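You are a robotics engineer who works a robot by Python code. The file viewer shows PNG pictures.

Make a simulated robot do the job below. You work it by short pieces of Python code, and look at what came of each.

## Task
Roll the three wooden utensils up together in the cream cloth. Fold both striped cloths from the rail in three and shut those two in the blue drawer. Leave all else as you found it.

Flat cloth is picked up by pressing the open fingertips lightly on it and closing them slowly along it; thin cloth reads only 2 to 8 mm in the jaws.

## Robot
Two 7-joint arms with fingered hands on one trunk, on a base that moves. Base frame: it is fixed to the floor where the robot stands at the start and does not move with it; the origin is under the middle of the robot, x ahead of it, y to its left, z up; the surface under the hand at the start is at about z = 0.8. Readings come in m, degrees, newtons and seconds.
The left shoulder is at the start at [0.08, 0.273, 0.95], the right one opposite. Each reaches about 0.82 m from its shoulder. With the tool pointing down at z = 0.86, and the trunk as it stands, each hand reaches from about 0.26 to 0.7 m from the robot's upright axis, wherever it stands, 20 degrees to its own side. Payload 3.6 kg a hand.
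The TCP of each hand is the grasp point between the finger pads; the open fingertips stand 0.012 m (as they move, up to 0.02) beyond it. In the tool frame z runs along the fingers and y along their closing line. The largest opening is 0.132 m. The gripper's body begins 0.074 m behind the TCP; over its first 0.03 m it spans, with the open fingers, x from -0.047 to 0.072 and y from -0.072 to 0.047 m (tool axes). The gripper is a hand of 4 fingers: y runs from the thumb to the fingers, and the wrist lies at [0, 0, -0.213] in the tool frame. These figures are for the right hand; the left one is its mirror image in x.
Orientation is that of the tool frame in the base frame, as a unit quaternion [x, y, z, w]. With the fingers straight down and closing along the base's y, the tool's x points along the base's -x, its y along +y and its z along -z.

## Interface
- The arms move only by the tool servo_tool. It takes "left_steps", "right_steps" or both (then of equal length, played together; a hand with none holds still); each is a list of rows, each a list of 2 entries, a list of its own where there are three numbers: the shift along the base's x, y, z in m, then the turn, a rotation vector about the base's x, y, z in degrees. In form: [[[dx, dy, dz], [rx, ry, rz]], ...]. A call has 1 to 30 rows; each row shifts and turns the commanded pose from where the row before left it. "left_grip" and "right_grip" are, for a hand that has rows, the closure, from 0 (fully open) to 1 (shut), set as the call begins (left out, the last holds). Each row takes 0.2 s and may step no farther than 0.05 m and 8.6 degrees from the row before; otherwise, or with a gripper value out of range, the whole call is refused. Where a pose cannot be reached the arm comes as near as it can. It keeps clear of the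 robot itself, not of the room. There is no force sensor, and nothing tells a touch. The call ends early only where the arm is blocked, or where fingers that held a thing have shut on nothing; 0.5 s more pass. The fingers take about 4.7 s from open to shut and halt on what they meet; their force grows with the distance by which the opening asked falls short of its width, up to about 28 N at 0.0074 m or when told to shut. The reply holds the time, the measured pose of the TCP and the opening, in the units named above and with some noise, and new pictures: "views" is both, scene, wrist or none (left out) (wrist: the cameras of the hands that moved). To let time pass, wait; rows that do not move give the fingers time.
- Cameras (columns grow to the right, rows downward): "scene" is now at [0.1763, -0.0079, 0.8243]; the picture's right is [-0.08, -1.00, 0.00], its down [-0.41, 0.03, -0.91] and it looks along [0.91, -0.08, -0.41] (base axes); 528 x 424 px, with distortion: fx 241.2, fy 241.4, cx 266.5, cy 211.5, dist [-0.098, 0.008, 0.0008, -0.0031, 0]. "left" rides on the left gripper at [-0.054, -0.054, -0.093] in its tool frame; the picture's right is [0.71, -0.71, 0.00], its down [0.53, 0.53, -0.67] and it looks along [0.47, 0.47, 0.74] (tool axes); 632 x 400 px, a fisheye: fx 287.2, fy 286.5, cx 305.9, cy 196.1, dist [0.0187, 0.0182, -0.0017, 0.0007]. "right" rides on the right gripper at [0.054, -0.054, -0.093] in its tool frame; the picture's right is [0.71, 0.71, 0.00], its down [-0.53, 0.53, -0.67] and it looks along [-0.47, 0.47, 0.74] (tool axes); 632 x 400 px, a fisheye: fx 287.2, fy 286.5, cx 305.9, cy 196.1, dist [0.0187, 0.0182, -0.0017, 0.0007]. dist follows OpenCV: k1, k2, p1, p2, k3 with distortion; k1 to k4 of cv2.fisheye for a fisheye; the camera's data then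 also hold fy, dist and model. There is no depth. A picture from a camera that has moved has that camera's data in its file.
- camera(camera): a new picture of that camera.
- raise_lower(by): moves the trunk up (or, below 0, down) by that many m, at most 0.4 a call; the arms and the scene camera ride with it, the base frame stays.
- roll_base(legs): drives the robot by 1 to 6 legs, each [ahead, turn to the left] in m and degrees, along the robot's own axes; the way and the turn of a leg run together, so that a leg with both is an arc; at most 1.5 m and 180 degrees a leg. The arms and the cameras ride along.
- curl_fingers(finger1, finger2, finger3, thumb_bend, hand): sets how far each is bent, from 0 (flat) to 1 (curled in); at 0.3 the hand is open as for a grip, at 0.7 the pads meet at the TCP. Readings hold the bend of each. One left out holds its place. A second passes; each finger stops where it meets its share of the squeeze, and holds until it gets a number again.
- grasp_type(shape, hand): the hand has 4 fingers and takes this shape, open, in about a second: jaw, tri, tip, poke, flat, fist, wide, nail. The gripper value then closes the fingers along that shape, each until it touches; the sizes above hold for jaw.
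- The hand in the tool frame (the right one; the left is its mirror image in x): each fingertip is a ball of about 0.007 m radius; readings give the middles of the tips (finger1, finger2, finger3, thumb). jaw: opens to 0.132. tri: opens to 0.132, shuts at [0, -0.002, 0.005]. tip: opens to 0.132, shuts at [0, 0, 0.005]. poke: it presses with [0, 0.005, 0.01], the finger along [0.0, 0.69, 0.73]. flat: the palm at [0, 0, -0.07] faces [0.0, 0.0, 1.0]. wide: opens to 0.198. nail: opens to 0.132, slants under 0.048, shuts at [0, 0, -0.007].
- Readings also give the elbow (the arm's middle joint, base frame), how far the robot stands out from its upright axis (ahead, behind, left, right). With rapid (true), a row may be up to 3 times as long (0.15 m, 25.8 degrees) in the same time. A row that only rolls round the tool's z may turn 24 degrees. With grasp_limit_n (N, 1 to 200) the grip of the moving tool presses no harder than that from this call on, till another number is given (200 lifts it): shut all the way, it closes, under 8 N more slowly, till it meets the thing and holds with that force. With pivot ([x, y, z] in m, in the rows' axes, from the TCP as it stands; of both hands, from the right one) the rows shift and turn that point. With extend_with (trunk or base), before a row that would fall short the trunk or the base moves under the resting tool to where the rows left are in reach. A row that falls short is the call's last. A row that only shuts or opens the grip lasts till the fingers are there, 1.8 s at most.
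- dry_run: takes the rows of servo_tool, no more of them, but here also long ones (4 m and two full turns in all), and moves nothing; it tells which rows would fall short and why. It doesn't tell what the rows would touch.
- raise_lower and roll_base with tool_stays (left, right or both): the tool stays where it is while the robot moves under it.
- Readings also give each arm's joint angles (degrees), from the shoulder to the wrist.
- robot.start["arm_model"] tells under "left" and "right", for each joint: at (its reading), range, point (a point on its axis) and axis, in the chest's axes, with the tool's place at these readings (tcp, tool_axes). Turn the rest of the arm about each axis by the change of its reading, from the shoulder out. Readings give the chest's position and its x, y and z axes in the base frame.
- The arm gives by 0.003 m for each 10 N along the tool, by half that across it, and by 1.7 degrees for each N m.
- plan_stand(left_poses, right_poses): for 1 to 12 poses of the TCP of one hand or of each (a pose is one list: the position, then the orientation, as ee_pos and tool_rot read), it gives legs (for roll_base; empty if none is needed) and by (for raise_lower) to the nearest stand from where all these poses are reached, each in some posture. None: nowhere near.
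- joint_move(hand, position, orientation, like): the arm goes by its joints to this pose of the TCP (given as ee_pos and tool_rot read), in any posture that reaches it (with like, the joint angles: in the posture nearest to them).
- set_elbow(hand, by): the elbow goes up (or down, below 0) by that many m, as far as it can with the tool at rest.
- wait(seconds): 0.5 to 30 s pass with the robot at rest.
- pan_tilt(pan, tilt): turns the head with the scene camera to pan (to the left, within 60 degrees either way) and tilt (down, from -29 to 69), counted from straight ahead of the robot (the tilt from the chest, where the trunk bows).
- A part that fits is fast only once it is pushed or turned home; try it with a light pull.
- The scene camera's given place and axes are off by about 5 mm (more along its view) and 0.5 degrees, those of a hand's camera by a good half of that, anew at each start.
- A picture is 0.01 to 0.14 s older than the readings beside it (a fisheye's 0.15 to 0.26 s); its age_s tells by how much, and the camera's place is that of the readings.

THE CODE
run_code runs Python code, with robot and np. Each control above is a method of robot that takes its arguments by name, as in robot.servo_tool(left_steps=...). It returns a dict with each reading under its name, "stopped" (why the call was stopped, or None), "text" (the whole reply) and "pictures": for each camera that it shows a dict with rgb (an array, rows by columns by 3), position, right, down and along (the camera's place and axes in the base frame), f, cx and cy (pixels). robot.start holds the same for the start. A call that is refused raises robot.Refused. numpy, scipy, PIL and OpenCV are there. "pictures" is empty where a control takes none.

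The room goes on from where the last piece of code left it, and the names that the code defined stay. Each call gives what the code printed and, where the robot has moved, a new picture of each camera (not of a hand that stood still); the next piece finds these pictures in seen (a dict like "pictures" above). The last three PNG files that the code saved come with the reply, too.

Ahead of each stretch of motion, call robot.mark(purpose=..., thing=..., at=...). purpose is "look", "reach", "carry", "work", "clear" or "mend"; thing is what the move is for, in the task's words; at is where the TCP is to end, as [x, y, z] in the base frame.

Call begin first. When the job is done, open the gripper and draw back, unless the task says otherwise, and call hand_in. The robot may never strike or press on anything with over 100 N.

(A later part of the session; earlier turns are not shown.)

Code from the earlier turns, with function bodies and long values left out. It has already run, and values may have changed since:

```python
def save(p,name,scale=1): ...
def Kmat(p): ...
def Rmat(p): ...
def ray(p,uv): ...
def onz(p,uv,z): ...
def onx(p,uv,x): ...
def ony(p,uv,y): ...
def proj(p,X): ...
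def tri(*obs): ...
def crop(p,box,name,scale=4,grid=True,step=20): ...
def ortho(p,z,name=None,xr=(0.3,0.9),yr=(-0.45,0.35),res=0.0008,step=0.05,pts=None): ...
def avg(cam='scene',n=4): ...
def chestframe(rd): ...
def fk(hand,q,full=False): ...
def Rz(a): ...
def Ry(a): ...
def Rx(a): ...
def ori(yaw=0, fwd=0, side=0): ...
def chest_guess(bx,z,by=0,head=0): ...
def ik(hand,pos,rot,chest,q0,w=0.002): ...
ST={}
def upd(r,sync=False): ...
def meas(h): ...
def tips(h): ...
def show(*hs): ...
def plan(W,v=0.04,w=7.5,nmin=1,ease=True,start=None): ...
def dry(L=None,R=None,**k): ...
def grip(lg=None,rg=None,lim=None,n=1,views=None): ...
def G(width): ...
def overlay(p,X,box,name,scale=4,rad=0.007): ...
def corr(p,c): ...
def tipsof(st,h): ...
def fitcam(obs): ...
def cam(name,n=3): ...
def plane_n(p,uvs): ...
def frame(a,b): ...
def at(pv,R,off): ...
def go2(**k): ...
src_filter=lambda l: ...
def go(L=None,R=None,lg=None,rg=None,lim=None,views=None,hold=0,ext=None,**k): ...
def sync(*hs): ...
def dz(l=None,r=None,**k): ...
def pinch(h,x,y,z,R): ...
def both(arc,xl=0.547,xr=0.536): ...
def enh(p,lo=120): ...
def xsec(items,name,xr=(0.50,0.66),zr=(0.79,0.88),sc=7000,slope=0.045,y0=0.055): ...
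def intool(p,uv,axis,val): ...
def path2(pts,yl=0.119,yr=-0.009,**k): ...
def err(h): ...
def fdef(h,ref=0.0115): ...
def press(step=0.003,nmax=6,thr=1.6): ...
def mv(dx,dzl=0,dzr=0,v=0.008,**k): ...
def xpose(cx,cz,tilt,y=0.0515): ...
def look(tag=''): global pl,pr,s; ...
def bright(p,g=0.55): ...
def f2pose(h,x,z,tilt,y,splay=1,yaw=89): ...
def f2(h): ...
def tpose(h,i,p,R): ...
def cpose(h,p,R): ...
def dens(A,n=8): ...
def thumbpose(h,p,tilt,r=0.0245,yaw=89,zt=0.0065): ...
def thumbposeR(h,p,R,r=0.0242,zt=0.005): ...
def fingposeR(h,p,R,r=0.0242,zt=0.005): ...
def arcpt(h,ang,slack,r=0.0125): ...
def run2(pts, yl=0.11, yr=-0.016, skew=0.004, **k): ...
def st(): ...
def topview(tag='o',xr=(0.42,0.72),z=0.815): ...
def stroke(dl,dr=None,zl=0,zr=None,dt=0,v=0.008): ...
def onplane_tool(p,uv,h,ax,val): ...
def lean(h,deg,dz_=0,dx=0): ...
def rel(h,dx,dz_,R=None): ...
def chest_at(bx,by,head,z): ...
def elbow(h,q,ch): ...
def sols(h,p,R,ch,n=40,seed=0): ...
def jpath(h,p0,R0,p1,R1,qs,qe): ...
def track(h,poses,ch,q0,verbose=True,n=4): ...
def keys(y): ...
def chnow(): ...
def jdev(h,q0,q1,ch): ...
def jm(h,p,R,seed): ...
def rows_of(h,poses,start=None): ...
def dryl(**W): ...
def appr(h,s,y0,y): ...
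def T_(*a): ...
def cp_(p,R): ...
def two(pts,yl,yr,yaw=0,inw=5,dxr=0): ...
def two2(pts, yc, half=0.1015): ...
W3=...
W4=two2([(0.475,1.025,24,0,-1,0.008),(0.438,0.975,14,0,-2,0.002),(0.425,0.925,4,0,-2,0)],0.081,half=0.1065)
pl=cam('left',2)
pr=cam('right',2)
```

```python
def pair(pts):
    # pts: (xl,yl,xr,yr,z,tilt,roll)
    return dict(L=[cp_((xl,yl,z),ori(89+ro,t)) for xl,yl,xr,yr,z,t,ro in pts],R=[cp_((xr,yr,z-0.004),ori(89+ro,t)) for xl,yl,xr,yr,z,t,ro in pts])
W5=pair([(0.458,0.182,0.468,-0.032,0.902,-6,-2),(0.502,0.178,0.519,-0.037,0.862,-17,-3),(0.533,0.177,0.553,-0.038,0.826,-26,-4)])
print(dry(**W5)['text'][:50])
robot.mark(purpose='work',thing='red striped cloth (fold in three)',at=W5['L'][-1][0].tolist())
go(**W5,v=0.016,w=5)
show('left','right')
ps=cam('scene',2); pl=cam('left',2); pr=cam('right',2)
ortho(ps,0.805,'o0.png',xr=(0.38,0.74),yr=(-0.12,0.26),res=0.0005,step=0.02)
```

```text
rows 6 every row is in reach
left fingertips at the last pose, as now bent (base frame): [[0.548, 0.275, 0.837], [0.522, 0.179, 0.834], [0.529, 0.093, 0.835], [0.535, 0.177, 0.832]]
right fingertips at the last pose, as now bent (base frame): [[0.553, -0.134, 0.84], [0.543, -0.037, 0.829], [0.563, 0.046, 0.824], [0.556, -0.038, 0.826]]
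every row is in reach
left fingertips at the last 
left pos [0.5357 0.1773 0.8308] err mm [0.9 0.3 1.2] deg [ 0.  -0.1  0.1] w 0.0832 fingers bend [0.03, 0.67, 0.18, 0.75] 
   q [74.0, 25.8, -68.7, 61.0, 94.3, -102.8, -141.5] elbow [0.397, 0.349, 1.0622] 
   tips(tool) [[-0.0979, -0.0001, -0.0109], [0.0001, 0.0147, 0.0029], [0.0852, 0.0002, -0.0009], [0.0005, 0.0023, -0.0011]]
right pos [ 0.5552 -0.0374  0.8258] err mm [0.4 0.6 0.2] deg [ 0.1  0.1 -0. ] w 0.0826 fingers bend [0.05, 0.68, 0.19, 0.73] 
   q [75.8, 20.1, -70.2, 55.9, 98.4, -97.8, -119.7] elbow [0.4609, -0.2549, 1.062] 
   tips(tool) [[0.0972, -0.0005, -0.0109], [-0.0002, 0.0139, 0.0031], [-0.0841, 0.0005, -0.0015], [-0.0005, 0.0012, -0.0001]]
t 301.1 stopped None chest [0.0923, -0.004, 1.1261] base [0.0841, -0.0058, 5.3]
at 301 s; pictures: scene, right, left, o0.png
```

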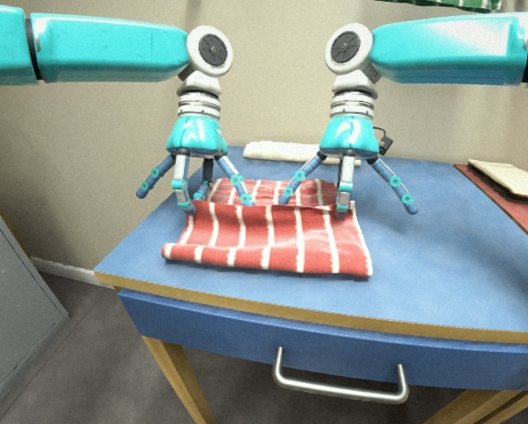

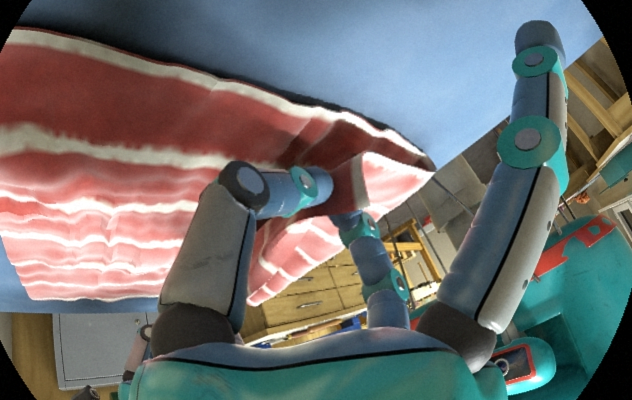

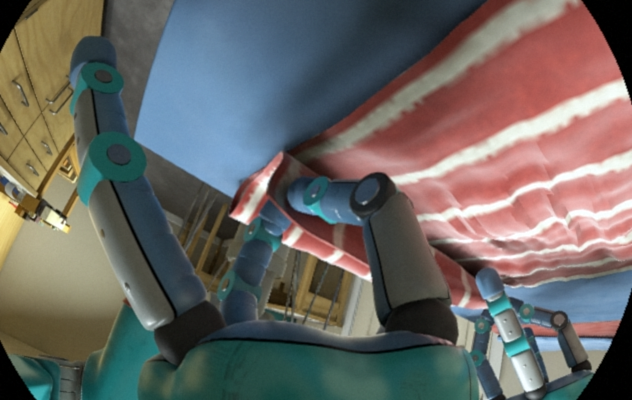

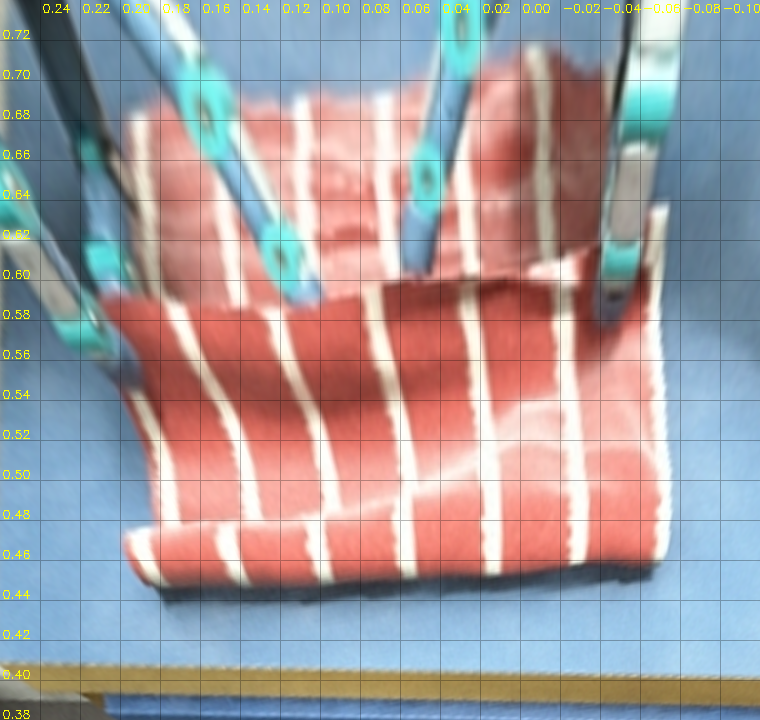

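```python
W6=pair([(0.538,0.177,0.558,-0.038,0.826,-24,-4),(0.575,0.178,0.594,-0.037,0.823,-10,-4),(0.615,0.179,0.632,-0.034,0.828,-3,-4),(0.650,0.181,0.667,-0.031,0.828,0,-4)])
print(dry(**W6)['text'][:50])
robot.mark(purpose='reach',thing='red striped cloth (far end)',at=W6['L'][-1][0].tolist())
go(**W6,lg=G(0.035),rg=G(0.035),v=[0.002,0.012,0.018,0.018],w=5)
show('left','right')
ps=cam('scene',2); pl=cam('left',2); pr=cam('right',2)
ortho(ps,0.805,'o0.png',xr=(0.38,0.74),yr=(-0.12,0.26),res=0.0005,step=0.02)
T=tips('left'); ortho(pl,0.803,'o1.png',xr=(0.52,0.74),yr=(0.06,0.26),res=0.0003,step=0.02,pts=[T[1],T[3]])
T=tips('right'); ortho(pr,0.799,'o2.png',xr=(0.52,0.74),yr=(-0.12,0.08),res=0.0003,step=0.02,pts=[T[1],T[3]])
```

```text
rows 6 every row is in reach
left fingertips at the last pose, as now bent (base frame): [[0.66, 0.279, 0.844], [0.637, 0.182, 0.83], [0.643, 0.096, 0.834], [0.649, 0.181, 0.834]]
right fingertips at the last pose, as now bent (base frame): [[0.659, -0.127, 0.84], [0.655, -0.029, 0.826], [0.675, 0.053, 0.829], [0.667, -0.03, 0.829]]
every row is in reach
left fingertips at the last 
left pos [0.651  0.1819 0.8326] err mm [1.  0.9 0.6] deg [-0.2  0.1  0.1] w 0.0347 tip bend [0.05, 0.59, 0.06, 0.59] 
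   q [77.7, 23.7, -68.2, 52.8, 79.1, -85.0, -147.8] elbow [0.4051, 0.3321, 1.078] 
   tips(tool) [[-0.0966, -0.0005, -0.0102], [-0.0001, 0.025, 0.0052], [0.0956, 0.0001, -0.0085], [-0.0003, -0.0251, 0.005]]
right pos [ 0.6682 -0.0307  0.8281] err mm [1.2 0.3 0.1] deg [-0.  -0.2  0.1] w 0.0333 tip bend [0.06, 0.59, 0.06, 0.6] 
   q [81.3, 17.9, -73.9, 47.9, 83.3, -82.0, -124.1] elbow [0.465, -0.234, 1.086] 
   tips(tool) [[0.0968, 0.0, -0.01], [-0.0004, 0.0251, 0.0061], [-0.0953, -0.0007, -0.009], [-0.0001, -0.0236, 0.0057]]
t 303.9 stopped None chest [0.0924, -0.0038, 1.1259] base [0.0841, -0.0058, 5.3]
at 304 s; pictures: scene, right, left, o0.png, o1.png, o2.png
```

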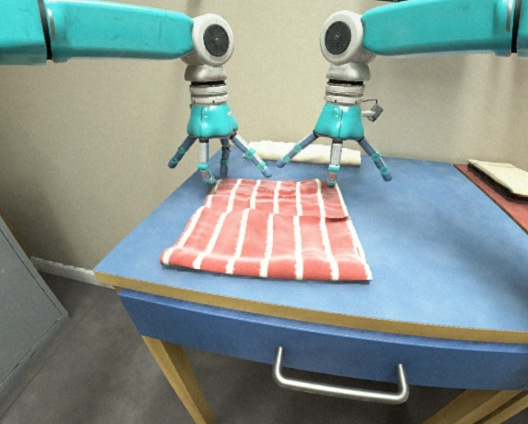

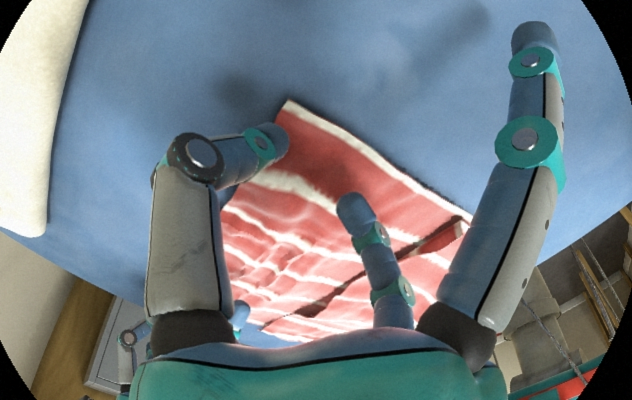

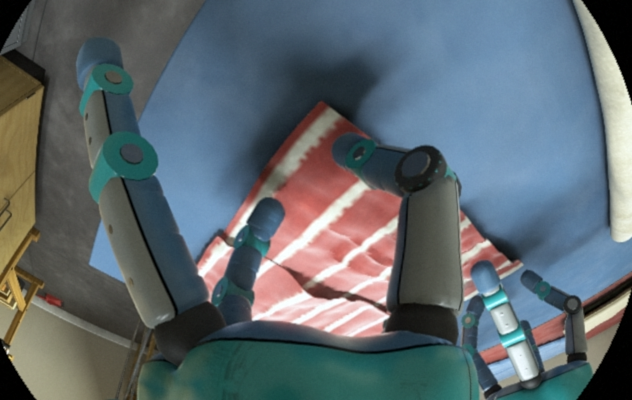

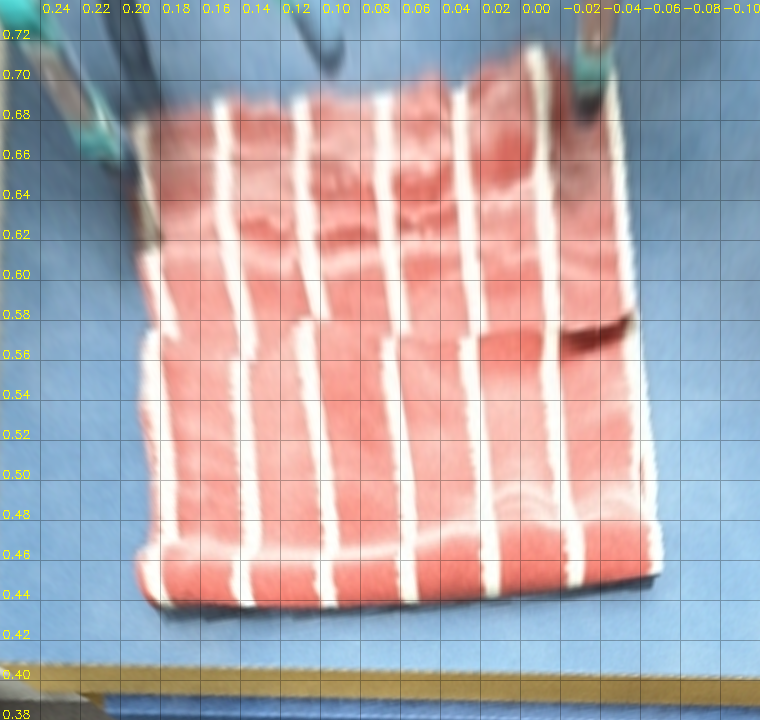

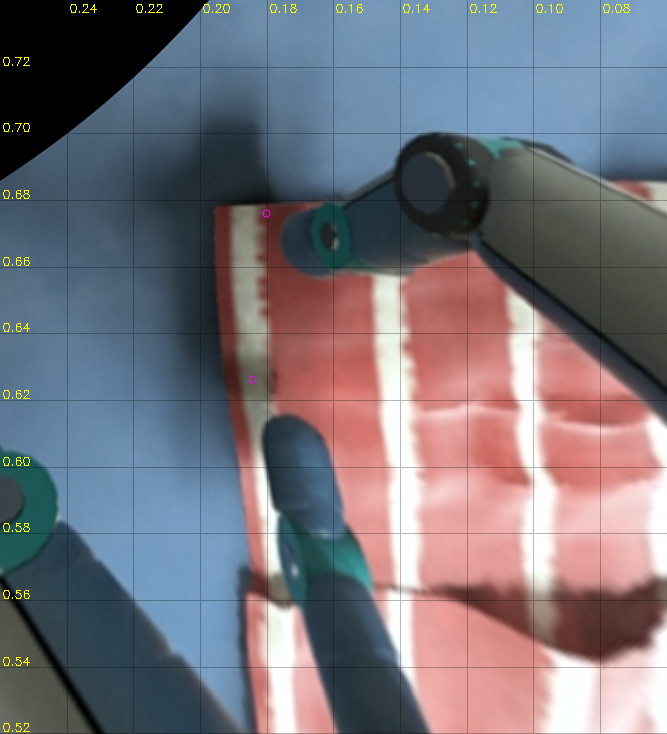

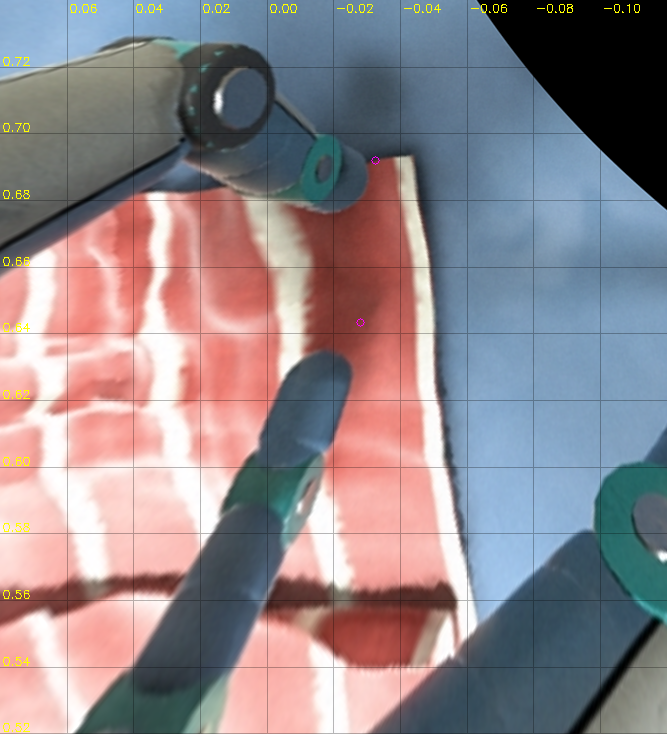

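```python
Rq=ori(85,0)
robot.mark(purpose='reach',thing='red striped cloth (far end)',at=[0.645,0.176,0.814])
go(L=[(np.array([0.645,0.176,0.823]),Rq),(np.array([0.645,0.176,0.815]),Rq)],R=[(np.array([0.659,-0.030,0.819]),Rq),(np.array([0.659,-0.030,0.811]),Rq)],v=[0.009,0.005],hold=1)
print(err('left'),err('right'),meas('left')[0],meas('right')[0])
def settle(lo=1.7,hi=3.2,n=3):
    for i in range(n):
        d={h:( -0.002 if err(h)<lo else (0.001*(err(h)-2.4) if err(h)>hi else None)) for h in('left','right')}
        if d['left'] is None and d['right'] is None: break
        dz(d['left'],d['right'])
settle()
```

```text
2.2000000000000908 0.300000000000078 [0.6452 0.176  0.8172] [ 0.6597 -0.0297  0.8113]
{'right': ([0.6596, -0.0295, 0.8099], np.float64(0.9))}
{'right': ([0.6603, -0.0295, 0.8088], np.float64(1.8))}
at 307 s; pictures: scene, right, left
```

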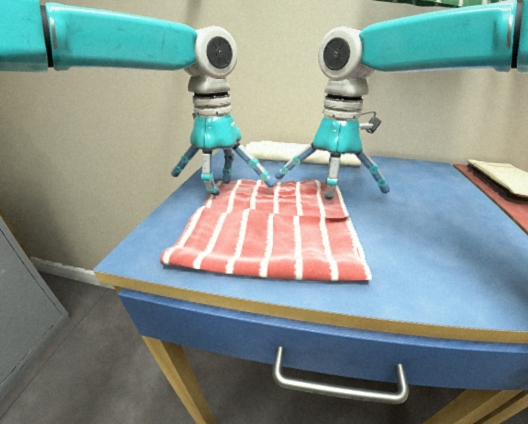

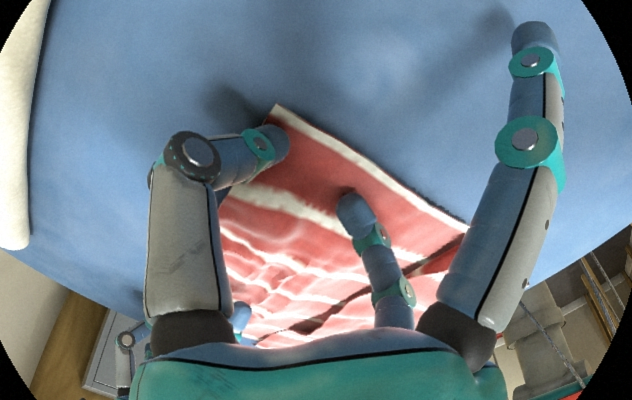

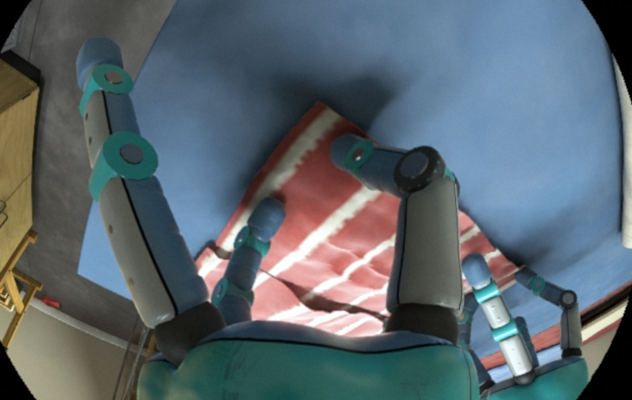

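```python
grip(lg=1.0,rg=1.0,lim=15)
show('left','right')
ps=cam('scene',2); pl=cam('left',2); pr=cam('right',2)
ortho(ps,0.806,'o0.png',xr=(0.38,0.74),yr=(-0.12,0.26),res=0.0005,step=0.02)
crop(pr,(200,60,500,300),'c.png',scale=3,step=20); crop(pl,(150,60,450,300),'b.png',scale=3,step=20)
```

```text
left pos [0.6449 0.1759 0.8185] err mm [-0.1 -0.1  3.5] deg [-0.2  0.   0.1] w 0.0 tip bend [0.14, 0.68, 0.15, 0.7] 
   q [77.1, 23.4, -70.7, 53.7, 80.0, -82.7, -146.5] elbow [0.4041, 0.3319, 1.0739] 
   tips(tool) [[-0.0881, -0.0003, -0.0026], [0.0002, 0.0082, 0.0066], [0.0882, 0.0004, -0.0035], [-0.0001, -0.0049, 0.007]]
right pos [ 0.6594 -0.0288  0.8105] err mm [0.4 1.2 3.5] deg [ 0.2 -0.3  0.2] w 0.0 tip bend [0.14, 0.7, 0.14, 0.7] 
   q [79.4, 17.8, -74.4, 49.6, 82.0, -80.4, -122.7] elbow [0.4631, -0.2372, 1.0759] 
   tips(tool) [[0.0881, -0.0004, -0.0034], [0.0001, 0.0038, 0.006], [-0.0894, 0.0, -0.0028], [-0.0002, -0.0021, 0.0064]]
t 309.0 stopped None chest [0.0913, -0.004, 1.1262] base [0.0841, -0.0058, 5.3]
at 310 s; pictures: scene, right, left, o0.png, c.png, b.png
```

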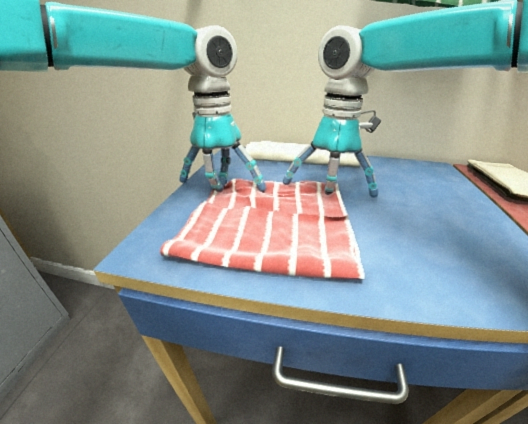

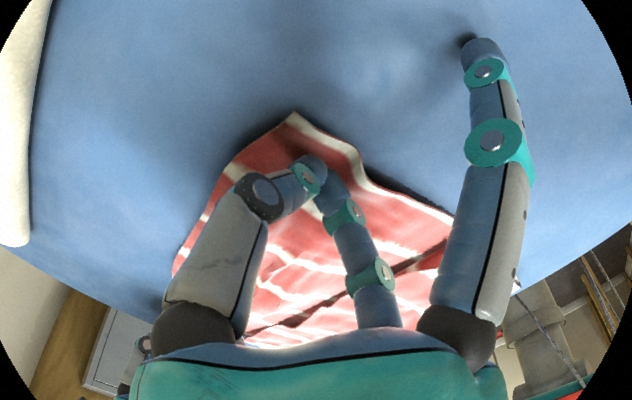

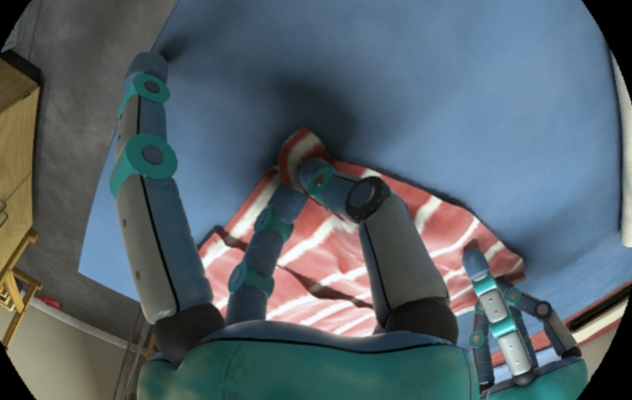

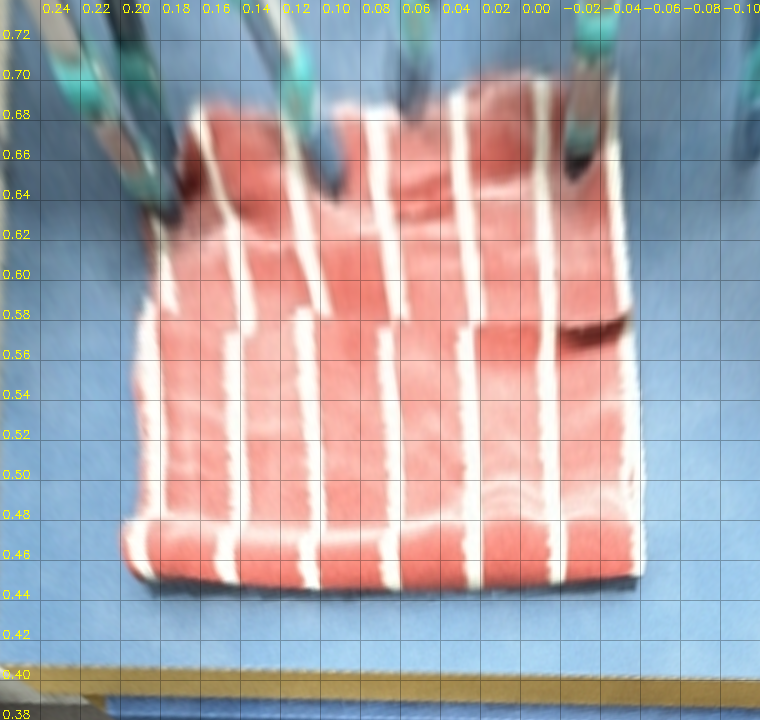

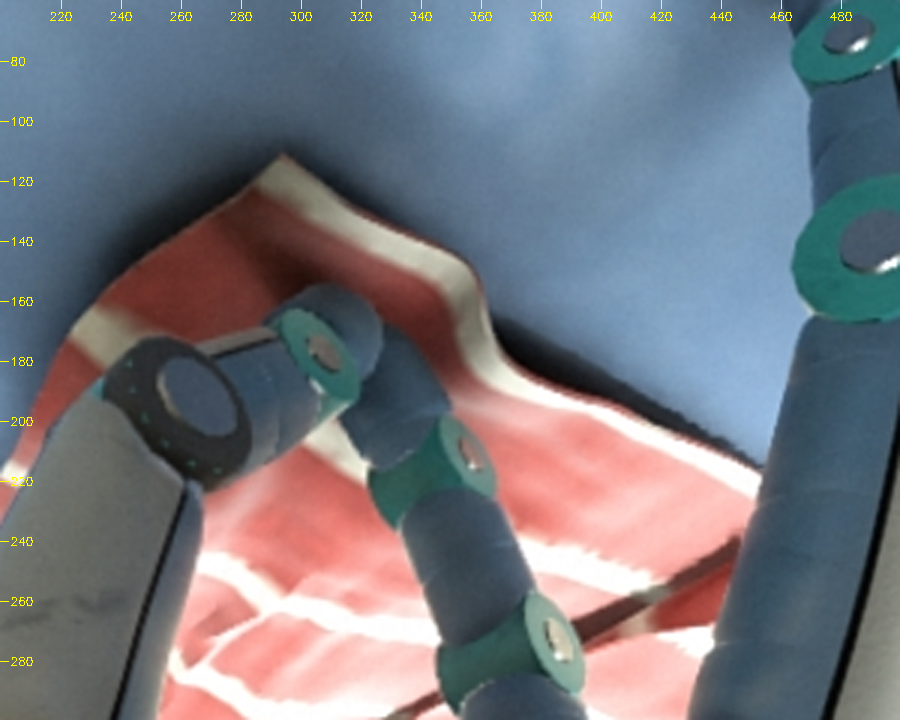

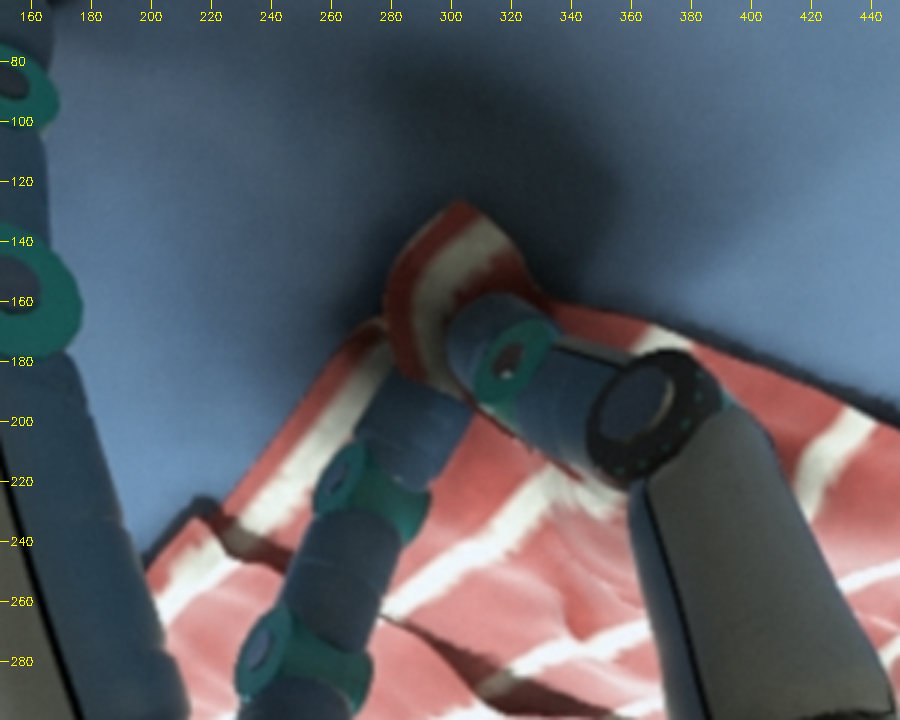

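```python
robot.mark(purpose='mend',thing='red striped cloth (far end)',at=[0.650,-0.028,0.805])
Rq2=ori(89,0)
go(R=[(np.array([0.657,-0.029,0.820]),Rq)],v=0.008)
go(R=[(np.array([0.650,-0.027,0.822]),Rq2)],rg=G(0.043),v=0.002,nmin=7)
pr=cam('right',2); T=tips('right'); print(ST['right_grip_width'])
ortho(pr,0.799,'o2.png',xr=(0.56,0.74),yr=(-0.10,0.06),res=0.00025,step=0.02,pts=[T[1],T[3]])
```

```text
0.0428
at 313 s; pictures: scene, right, o2.png
```

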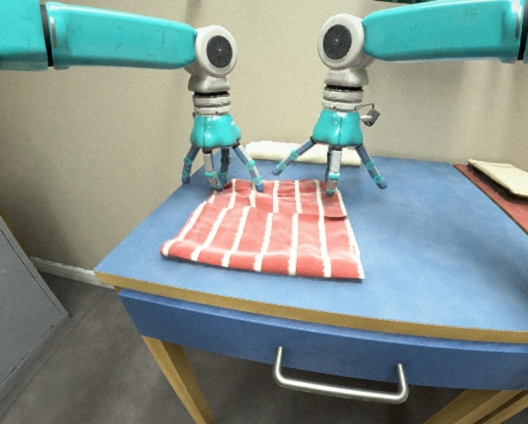

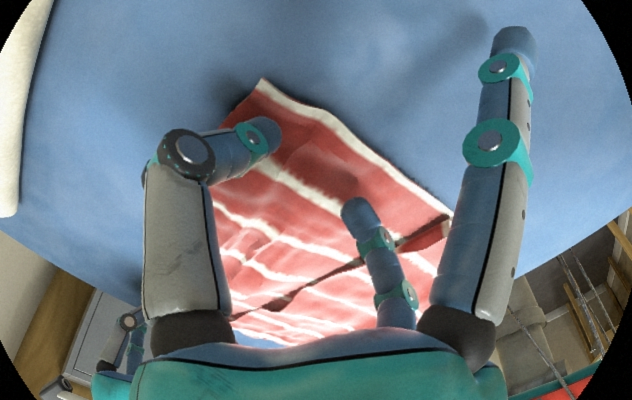

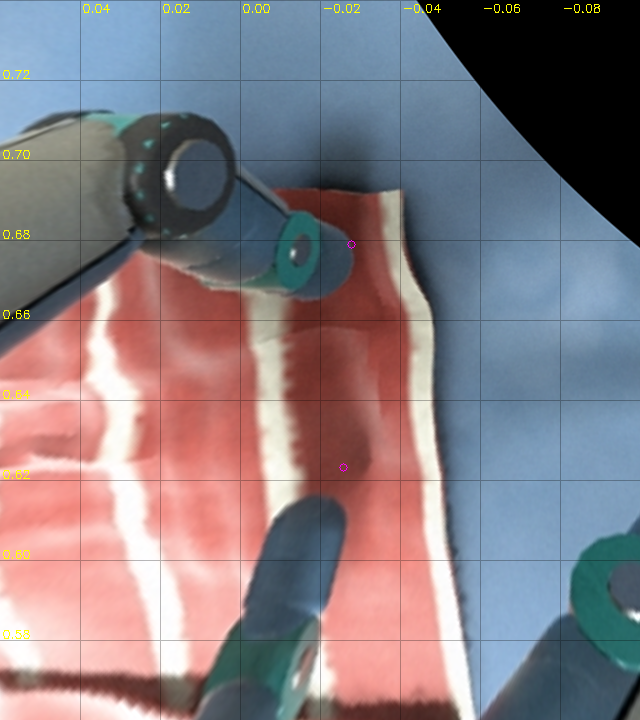

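```python
go(R=[(np.array([0.6535,-0.027,0.813]),Rq2),(np.array([0.6535,-0.027,0.8045]),Rq2)],v=[0.008,0.004],hold=1)
print(err('right'),ST['right_bend'])
grip(rg=1.0,lim=15)
show('right')
pr=cam('right',2); crop(pr,(200,60,500,300),'c.png',scale=3,step=20)
```

```text
4.1999999999999815 [0.1, 0.58, 0.06, 0.56]
right pos [ 0.6554 -0.0258  0.8099] err mm [1.9 1.2 5.4] deg [ 0.2 -0.3 -0.3] w 0.0 tip bend [0.15, 0.68, 0.14, 0.7] 
   q [79.1, 18.0, -74.1, 50.9, 81.4, -80.6, -125.1] elbow [0.463, -0.238, 1.074] 
   tips(tool) [[0.087, -0.0006, -0.0025], [-0.0001, 0.0098, 0.0056], [-0.087, -0.0005, -0.0013], [0.0002, -0.0028, 0.0062]]
t 317.1 stopped None chest [0.091, -0.0039, 1.1263] base [0.0841, -0.0058, 5.3]
at 317 s; pictures: scene, right, c.png
```

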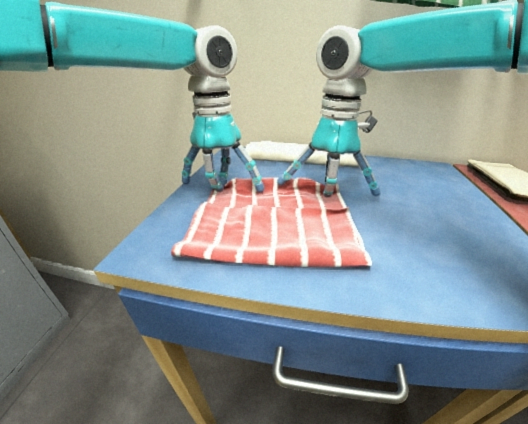

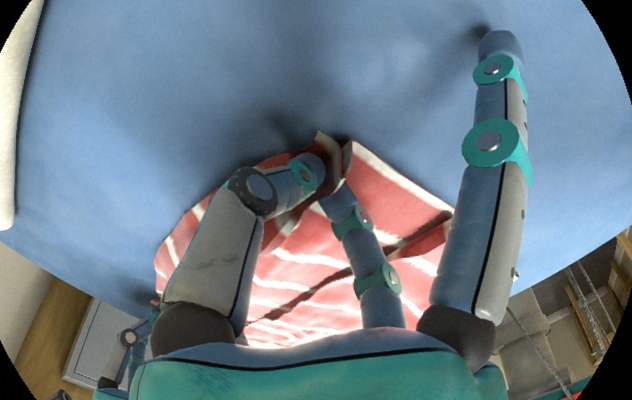

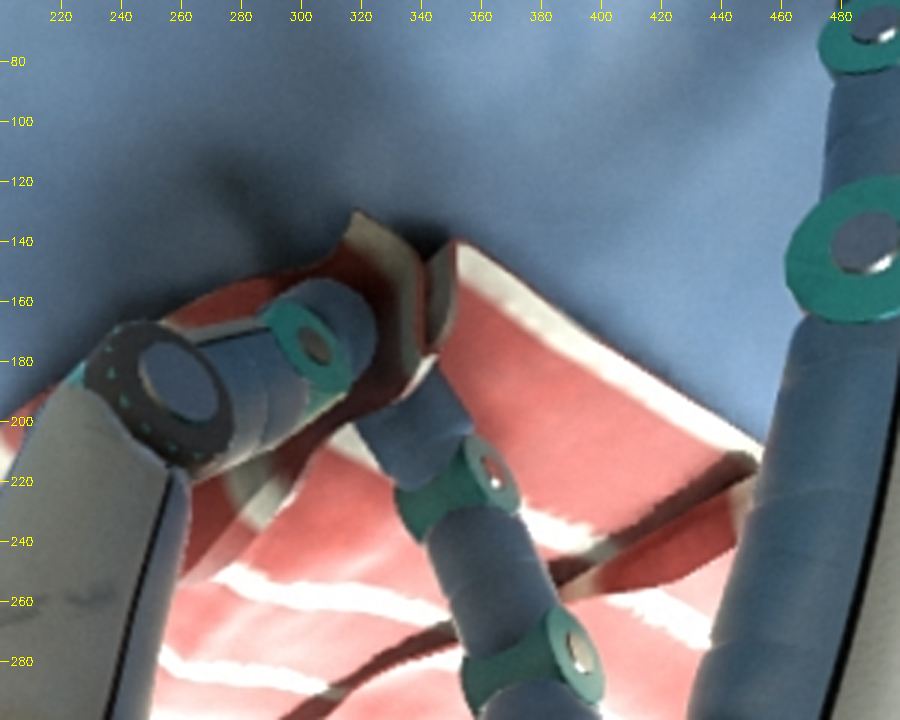

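```python
ps=cam('scene',3)
ortho(ps,0.806,'o0.png',xr=(0.40,0.74),yr=(-0.12,0.26),res=0.0004,step=0.02)
```

```text
at 317 s; pictures: o0.png
```

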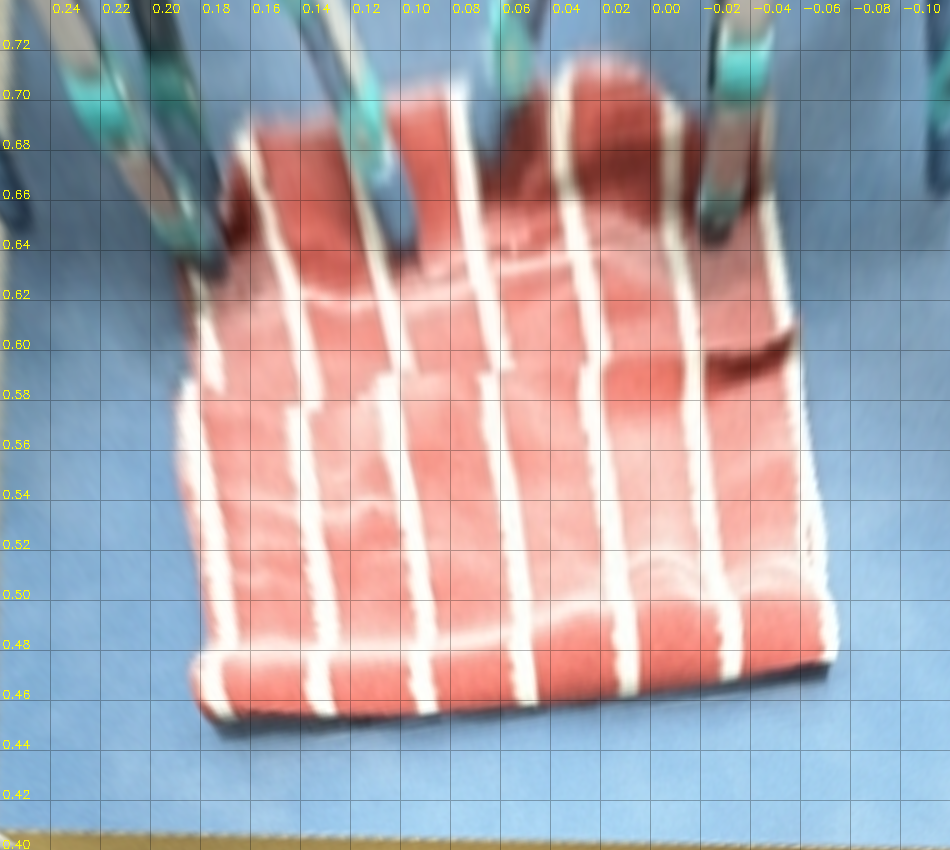

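```python
def pair2(pts):
    # (xl,yl,zl,xr,yr,zr,tilt,roll) tips' centre, scene heights
    return dict(L=[cpose('left',(a,b,c),ori(89+ro,t)) for a,b,c,d,e,f,t,ro in pts],R=[cpose('right',(d,e,f),ori(89+ro,t)) for a,b,c,d,e,f,t,ro in pts])
W7=pair2([(0.636,0.176,0.836,0.647,-0.028,0.833,3,-2),(0.605,0.174,0.866,0.620,-0.032,0.859,11,-2),(0.566,0.172,0.876,0.587,-0.037,0.867,20,-2),(0.528,0.169,0.858,0.552,-0.041,0.853,29,-2),(0.508,0.167,0.829,0.533,-0.043,0.828,37,-2)])
print(dry(**W7)['text'][:50])
robot.mark(purpose='work',thing='red striped cloth (fold in three)',at=W7['L'][-1][0].tolist())
go(**W7,v=0.015,w=5)
show('left','right')
ps=cam('scene',2); pl=cam('left',2); pr=cam('right',2)
ortho(pl,0.81,'o1.png',xr=(0.40,0.66),yr=(-0.10,0.26),res=0.0004,step=0.02)
ortho(pr,0.806,'o2.png',xr=(0.40,0.66),yr=(-0.10,0.26),res=0.0004,step=0.02)
```

```text
rows 7 every row is in reach
left fingertips at the last pose, as now bent (base frame): [[0.511, 0.242, 0.833], [0.504, 0.168, 0.824], [0.505, 0.091, 0.828], [0.514, 0.167, 0.831]]
right fingertips at the last pose, as now bent (base frame): [[0.528, -0.126, 0.826], [0.527, -0.042, 0.818], [0.534, 0.043, 0.832], [0.537, -0.043, 0.826]]
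every row is in reach
left fingertips at the last 
left pos [0.5049 0.1672 0.8342] err mm [-0.1  0.2  1.2] deg [ 0.  -0.1 -0.1] w 0.0 tip bend [0.28, 0.69, 0.27, 0.7] 
   q [64.2, 44.6, -80.2, 126.2, 29.1, -84.9, -90.1] elbow [0.3451, 0.452, 1.047] 
   tips(tool) [[-0.0749, 0.0007, 0.0046], [0.0006, 0.0081, 0.0066], [0.0754, 0.0, 0.0047], [-0.0001, -0.0049, 0.007]]
right pos [ 0.5309 -0.0422  0.8283] err mm [0.9 0.8 0.3] deg [-0.1 -0.   0.1] w 0.0 tip bend [0.28, 0.69, 0.17, 0.7] 
   q [77.7, 31.7, -91.1, 116.6, 36.9, -89.1, -63.5] elbow [0.4642, -0.3132, 1.082] 
   tips(tool) [[0.0756, -0.0003, 0.004], [-0.0004, 0.0091, 0.0063], [-0.0849, 0.0, 0.0003], [-0.0003, -0.0036, 0.0066]]
t 321.2 stopped None chest [0.0919, -0.0038, 1.127] base [0.0841, -0.0058, 5.3]
at 321 s; pictures: scene, right, left, o1.png, o2.png
```

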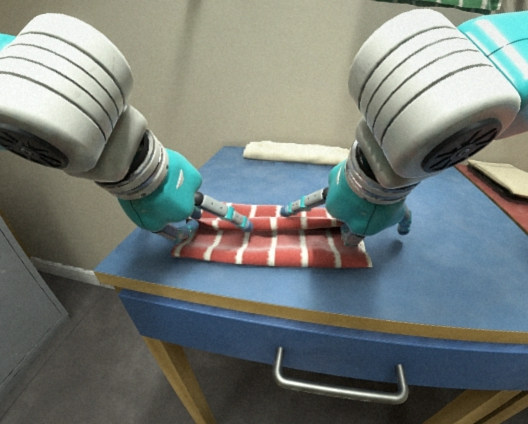

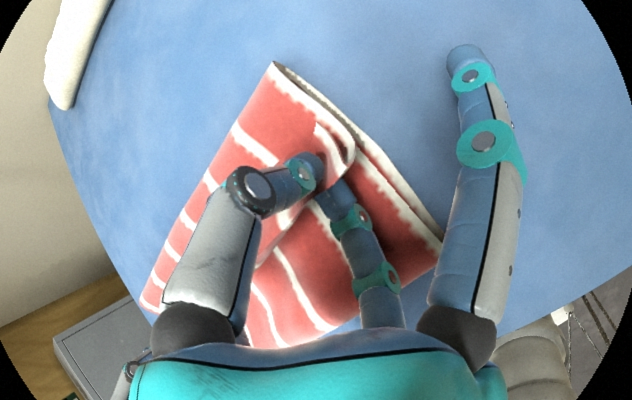

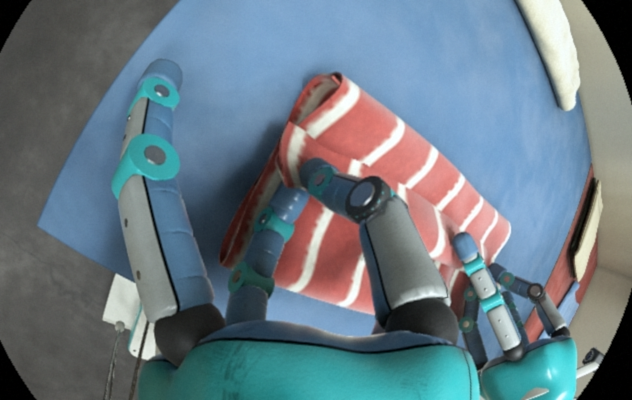

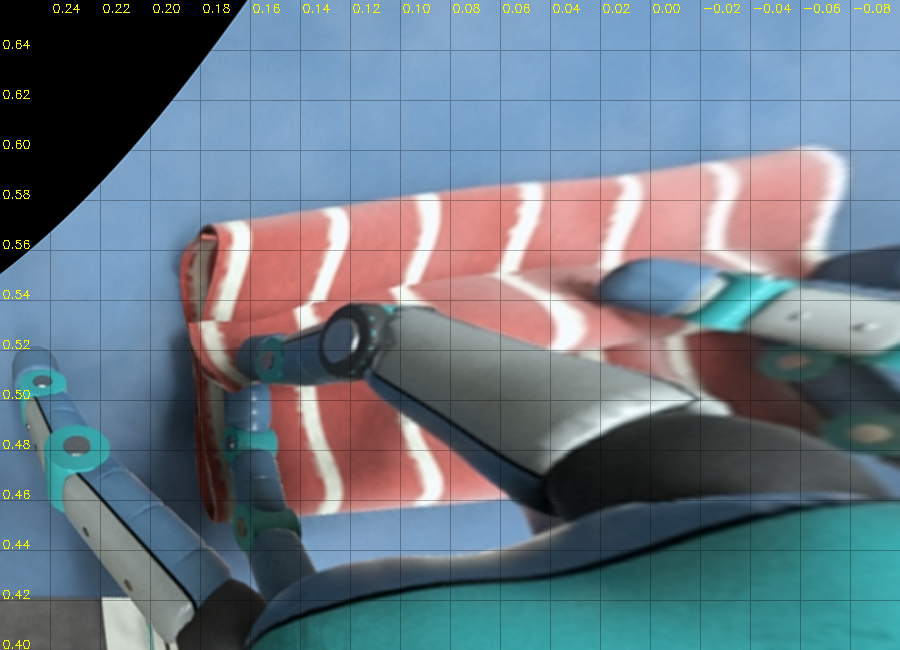

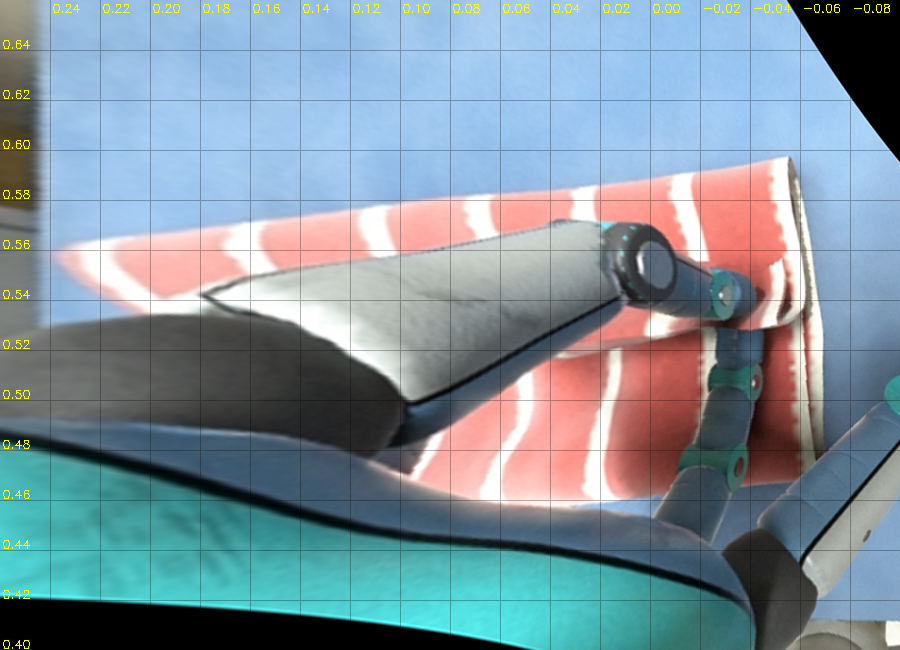

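```python
W8=pair2([(0.505,0.167,0.836,0.530,-0.043,0.835,34,-2),(0.512,0.167,0.848,0.537,-0.043,0.847,18,-2)])
robot.mark(purpose='clear',thing='red striped cloth',at=W8['L'][-1][0].tolist())
go(**W8,lg=G(0.03),rg=G(0.03),v=[0.002,0.006],w=4)
ps=cam('scene',2); pl=cam('left',2); pr=cam('right',2)
crop(ps,(150,170,400,290),'a.png',scale=5,step=20)
crop(pr,(150,40,480,360),'c.png',scale=3,step=20); crop(pl,(170,40,520,360),'b.png',scale=3,step=20)
```

```text
at 324 s; pictures: scene, right, left, a.png, c.png, b.png
```

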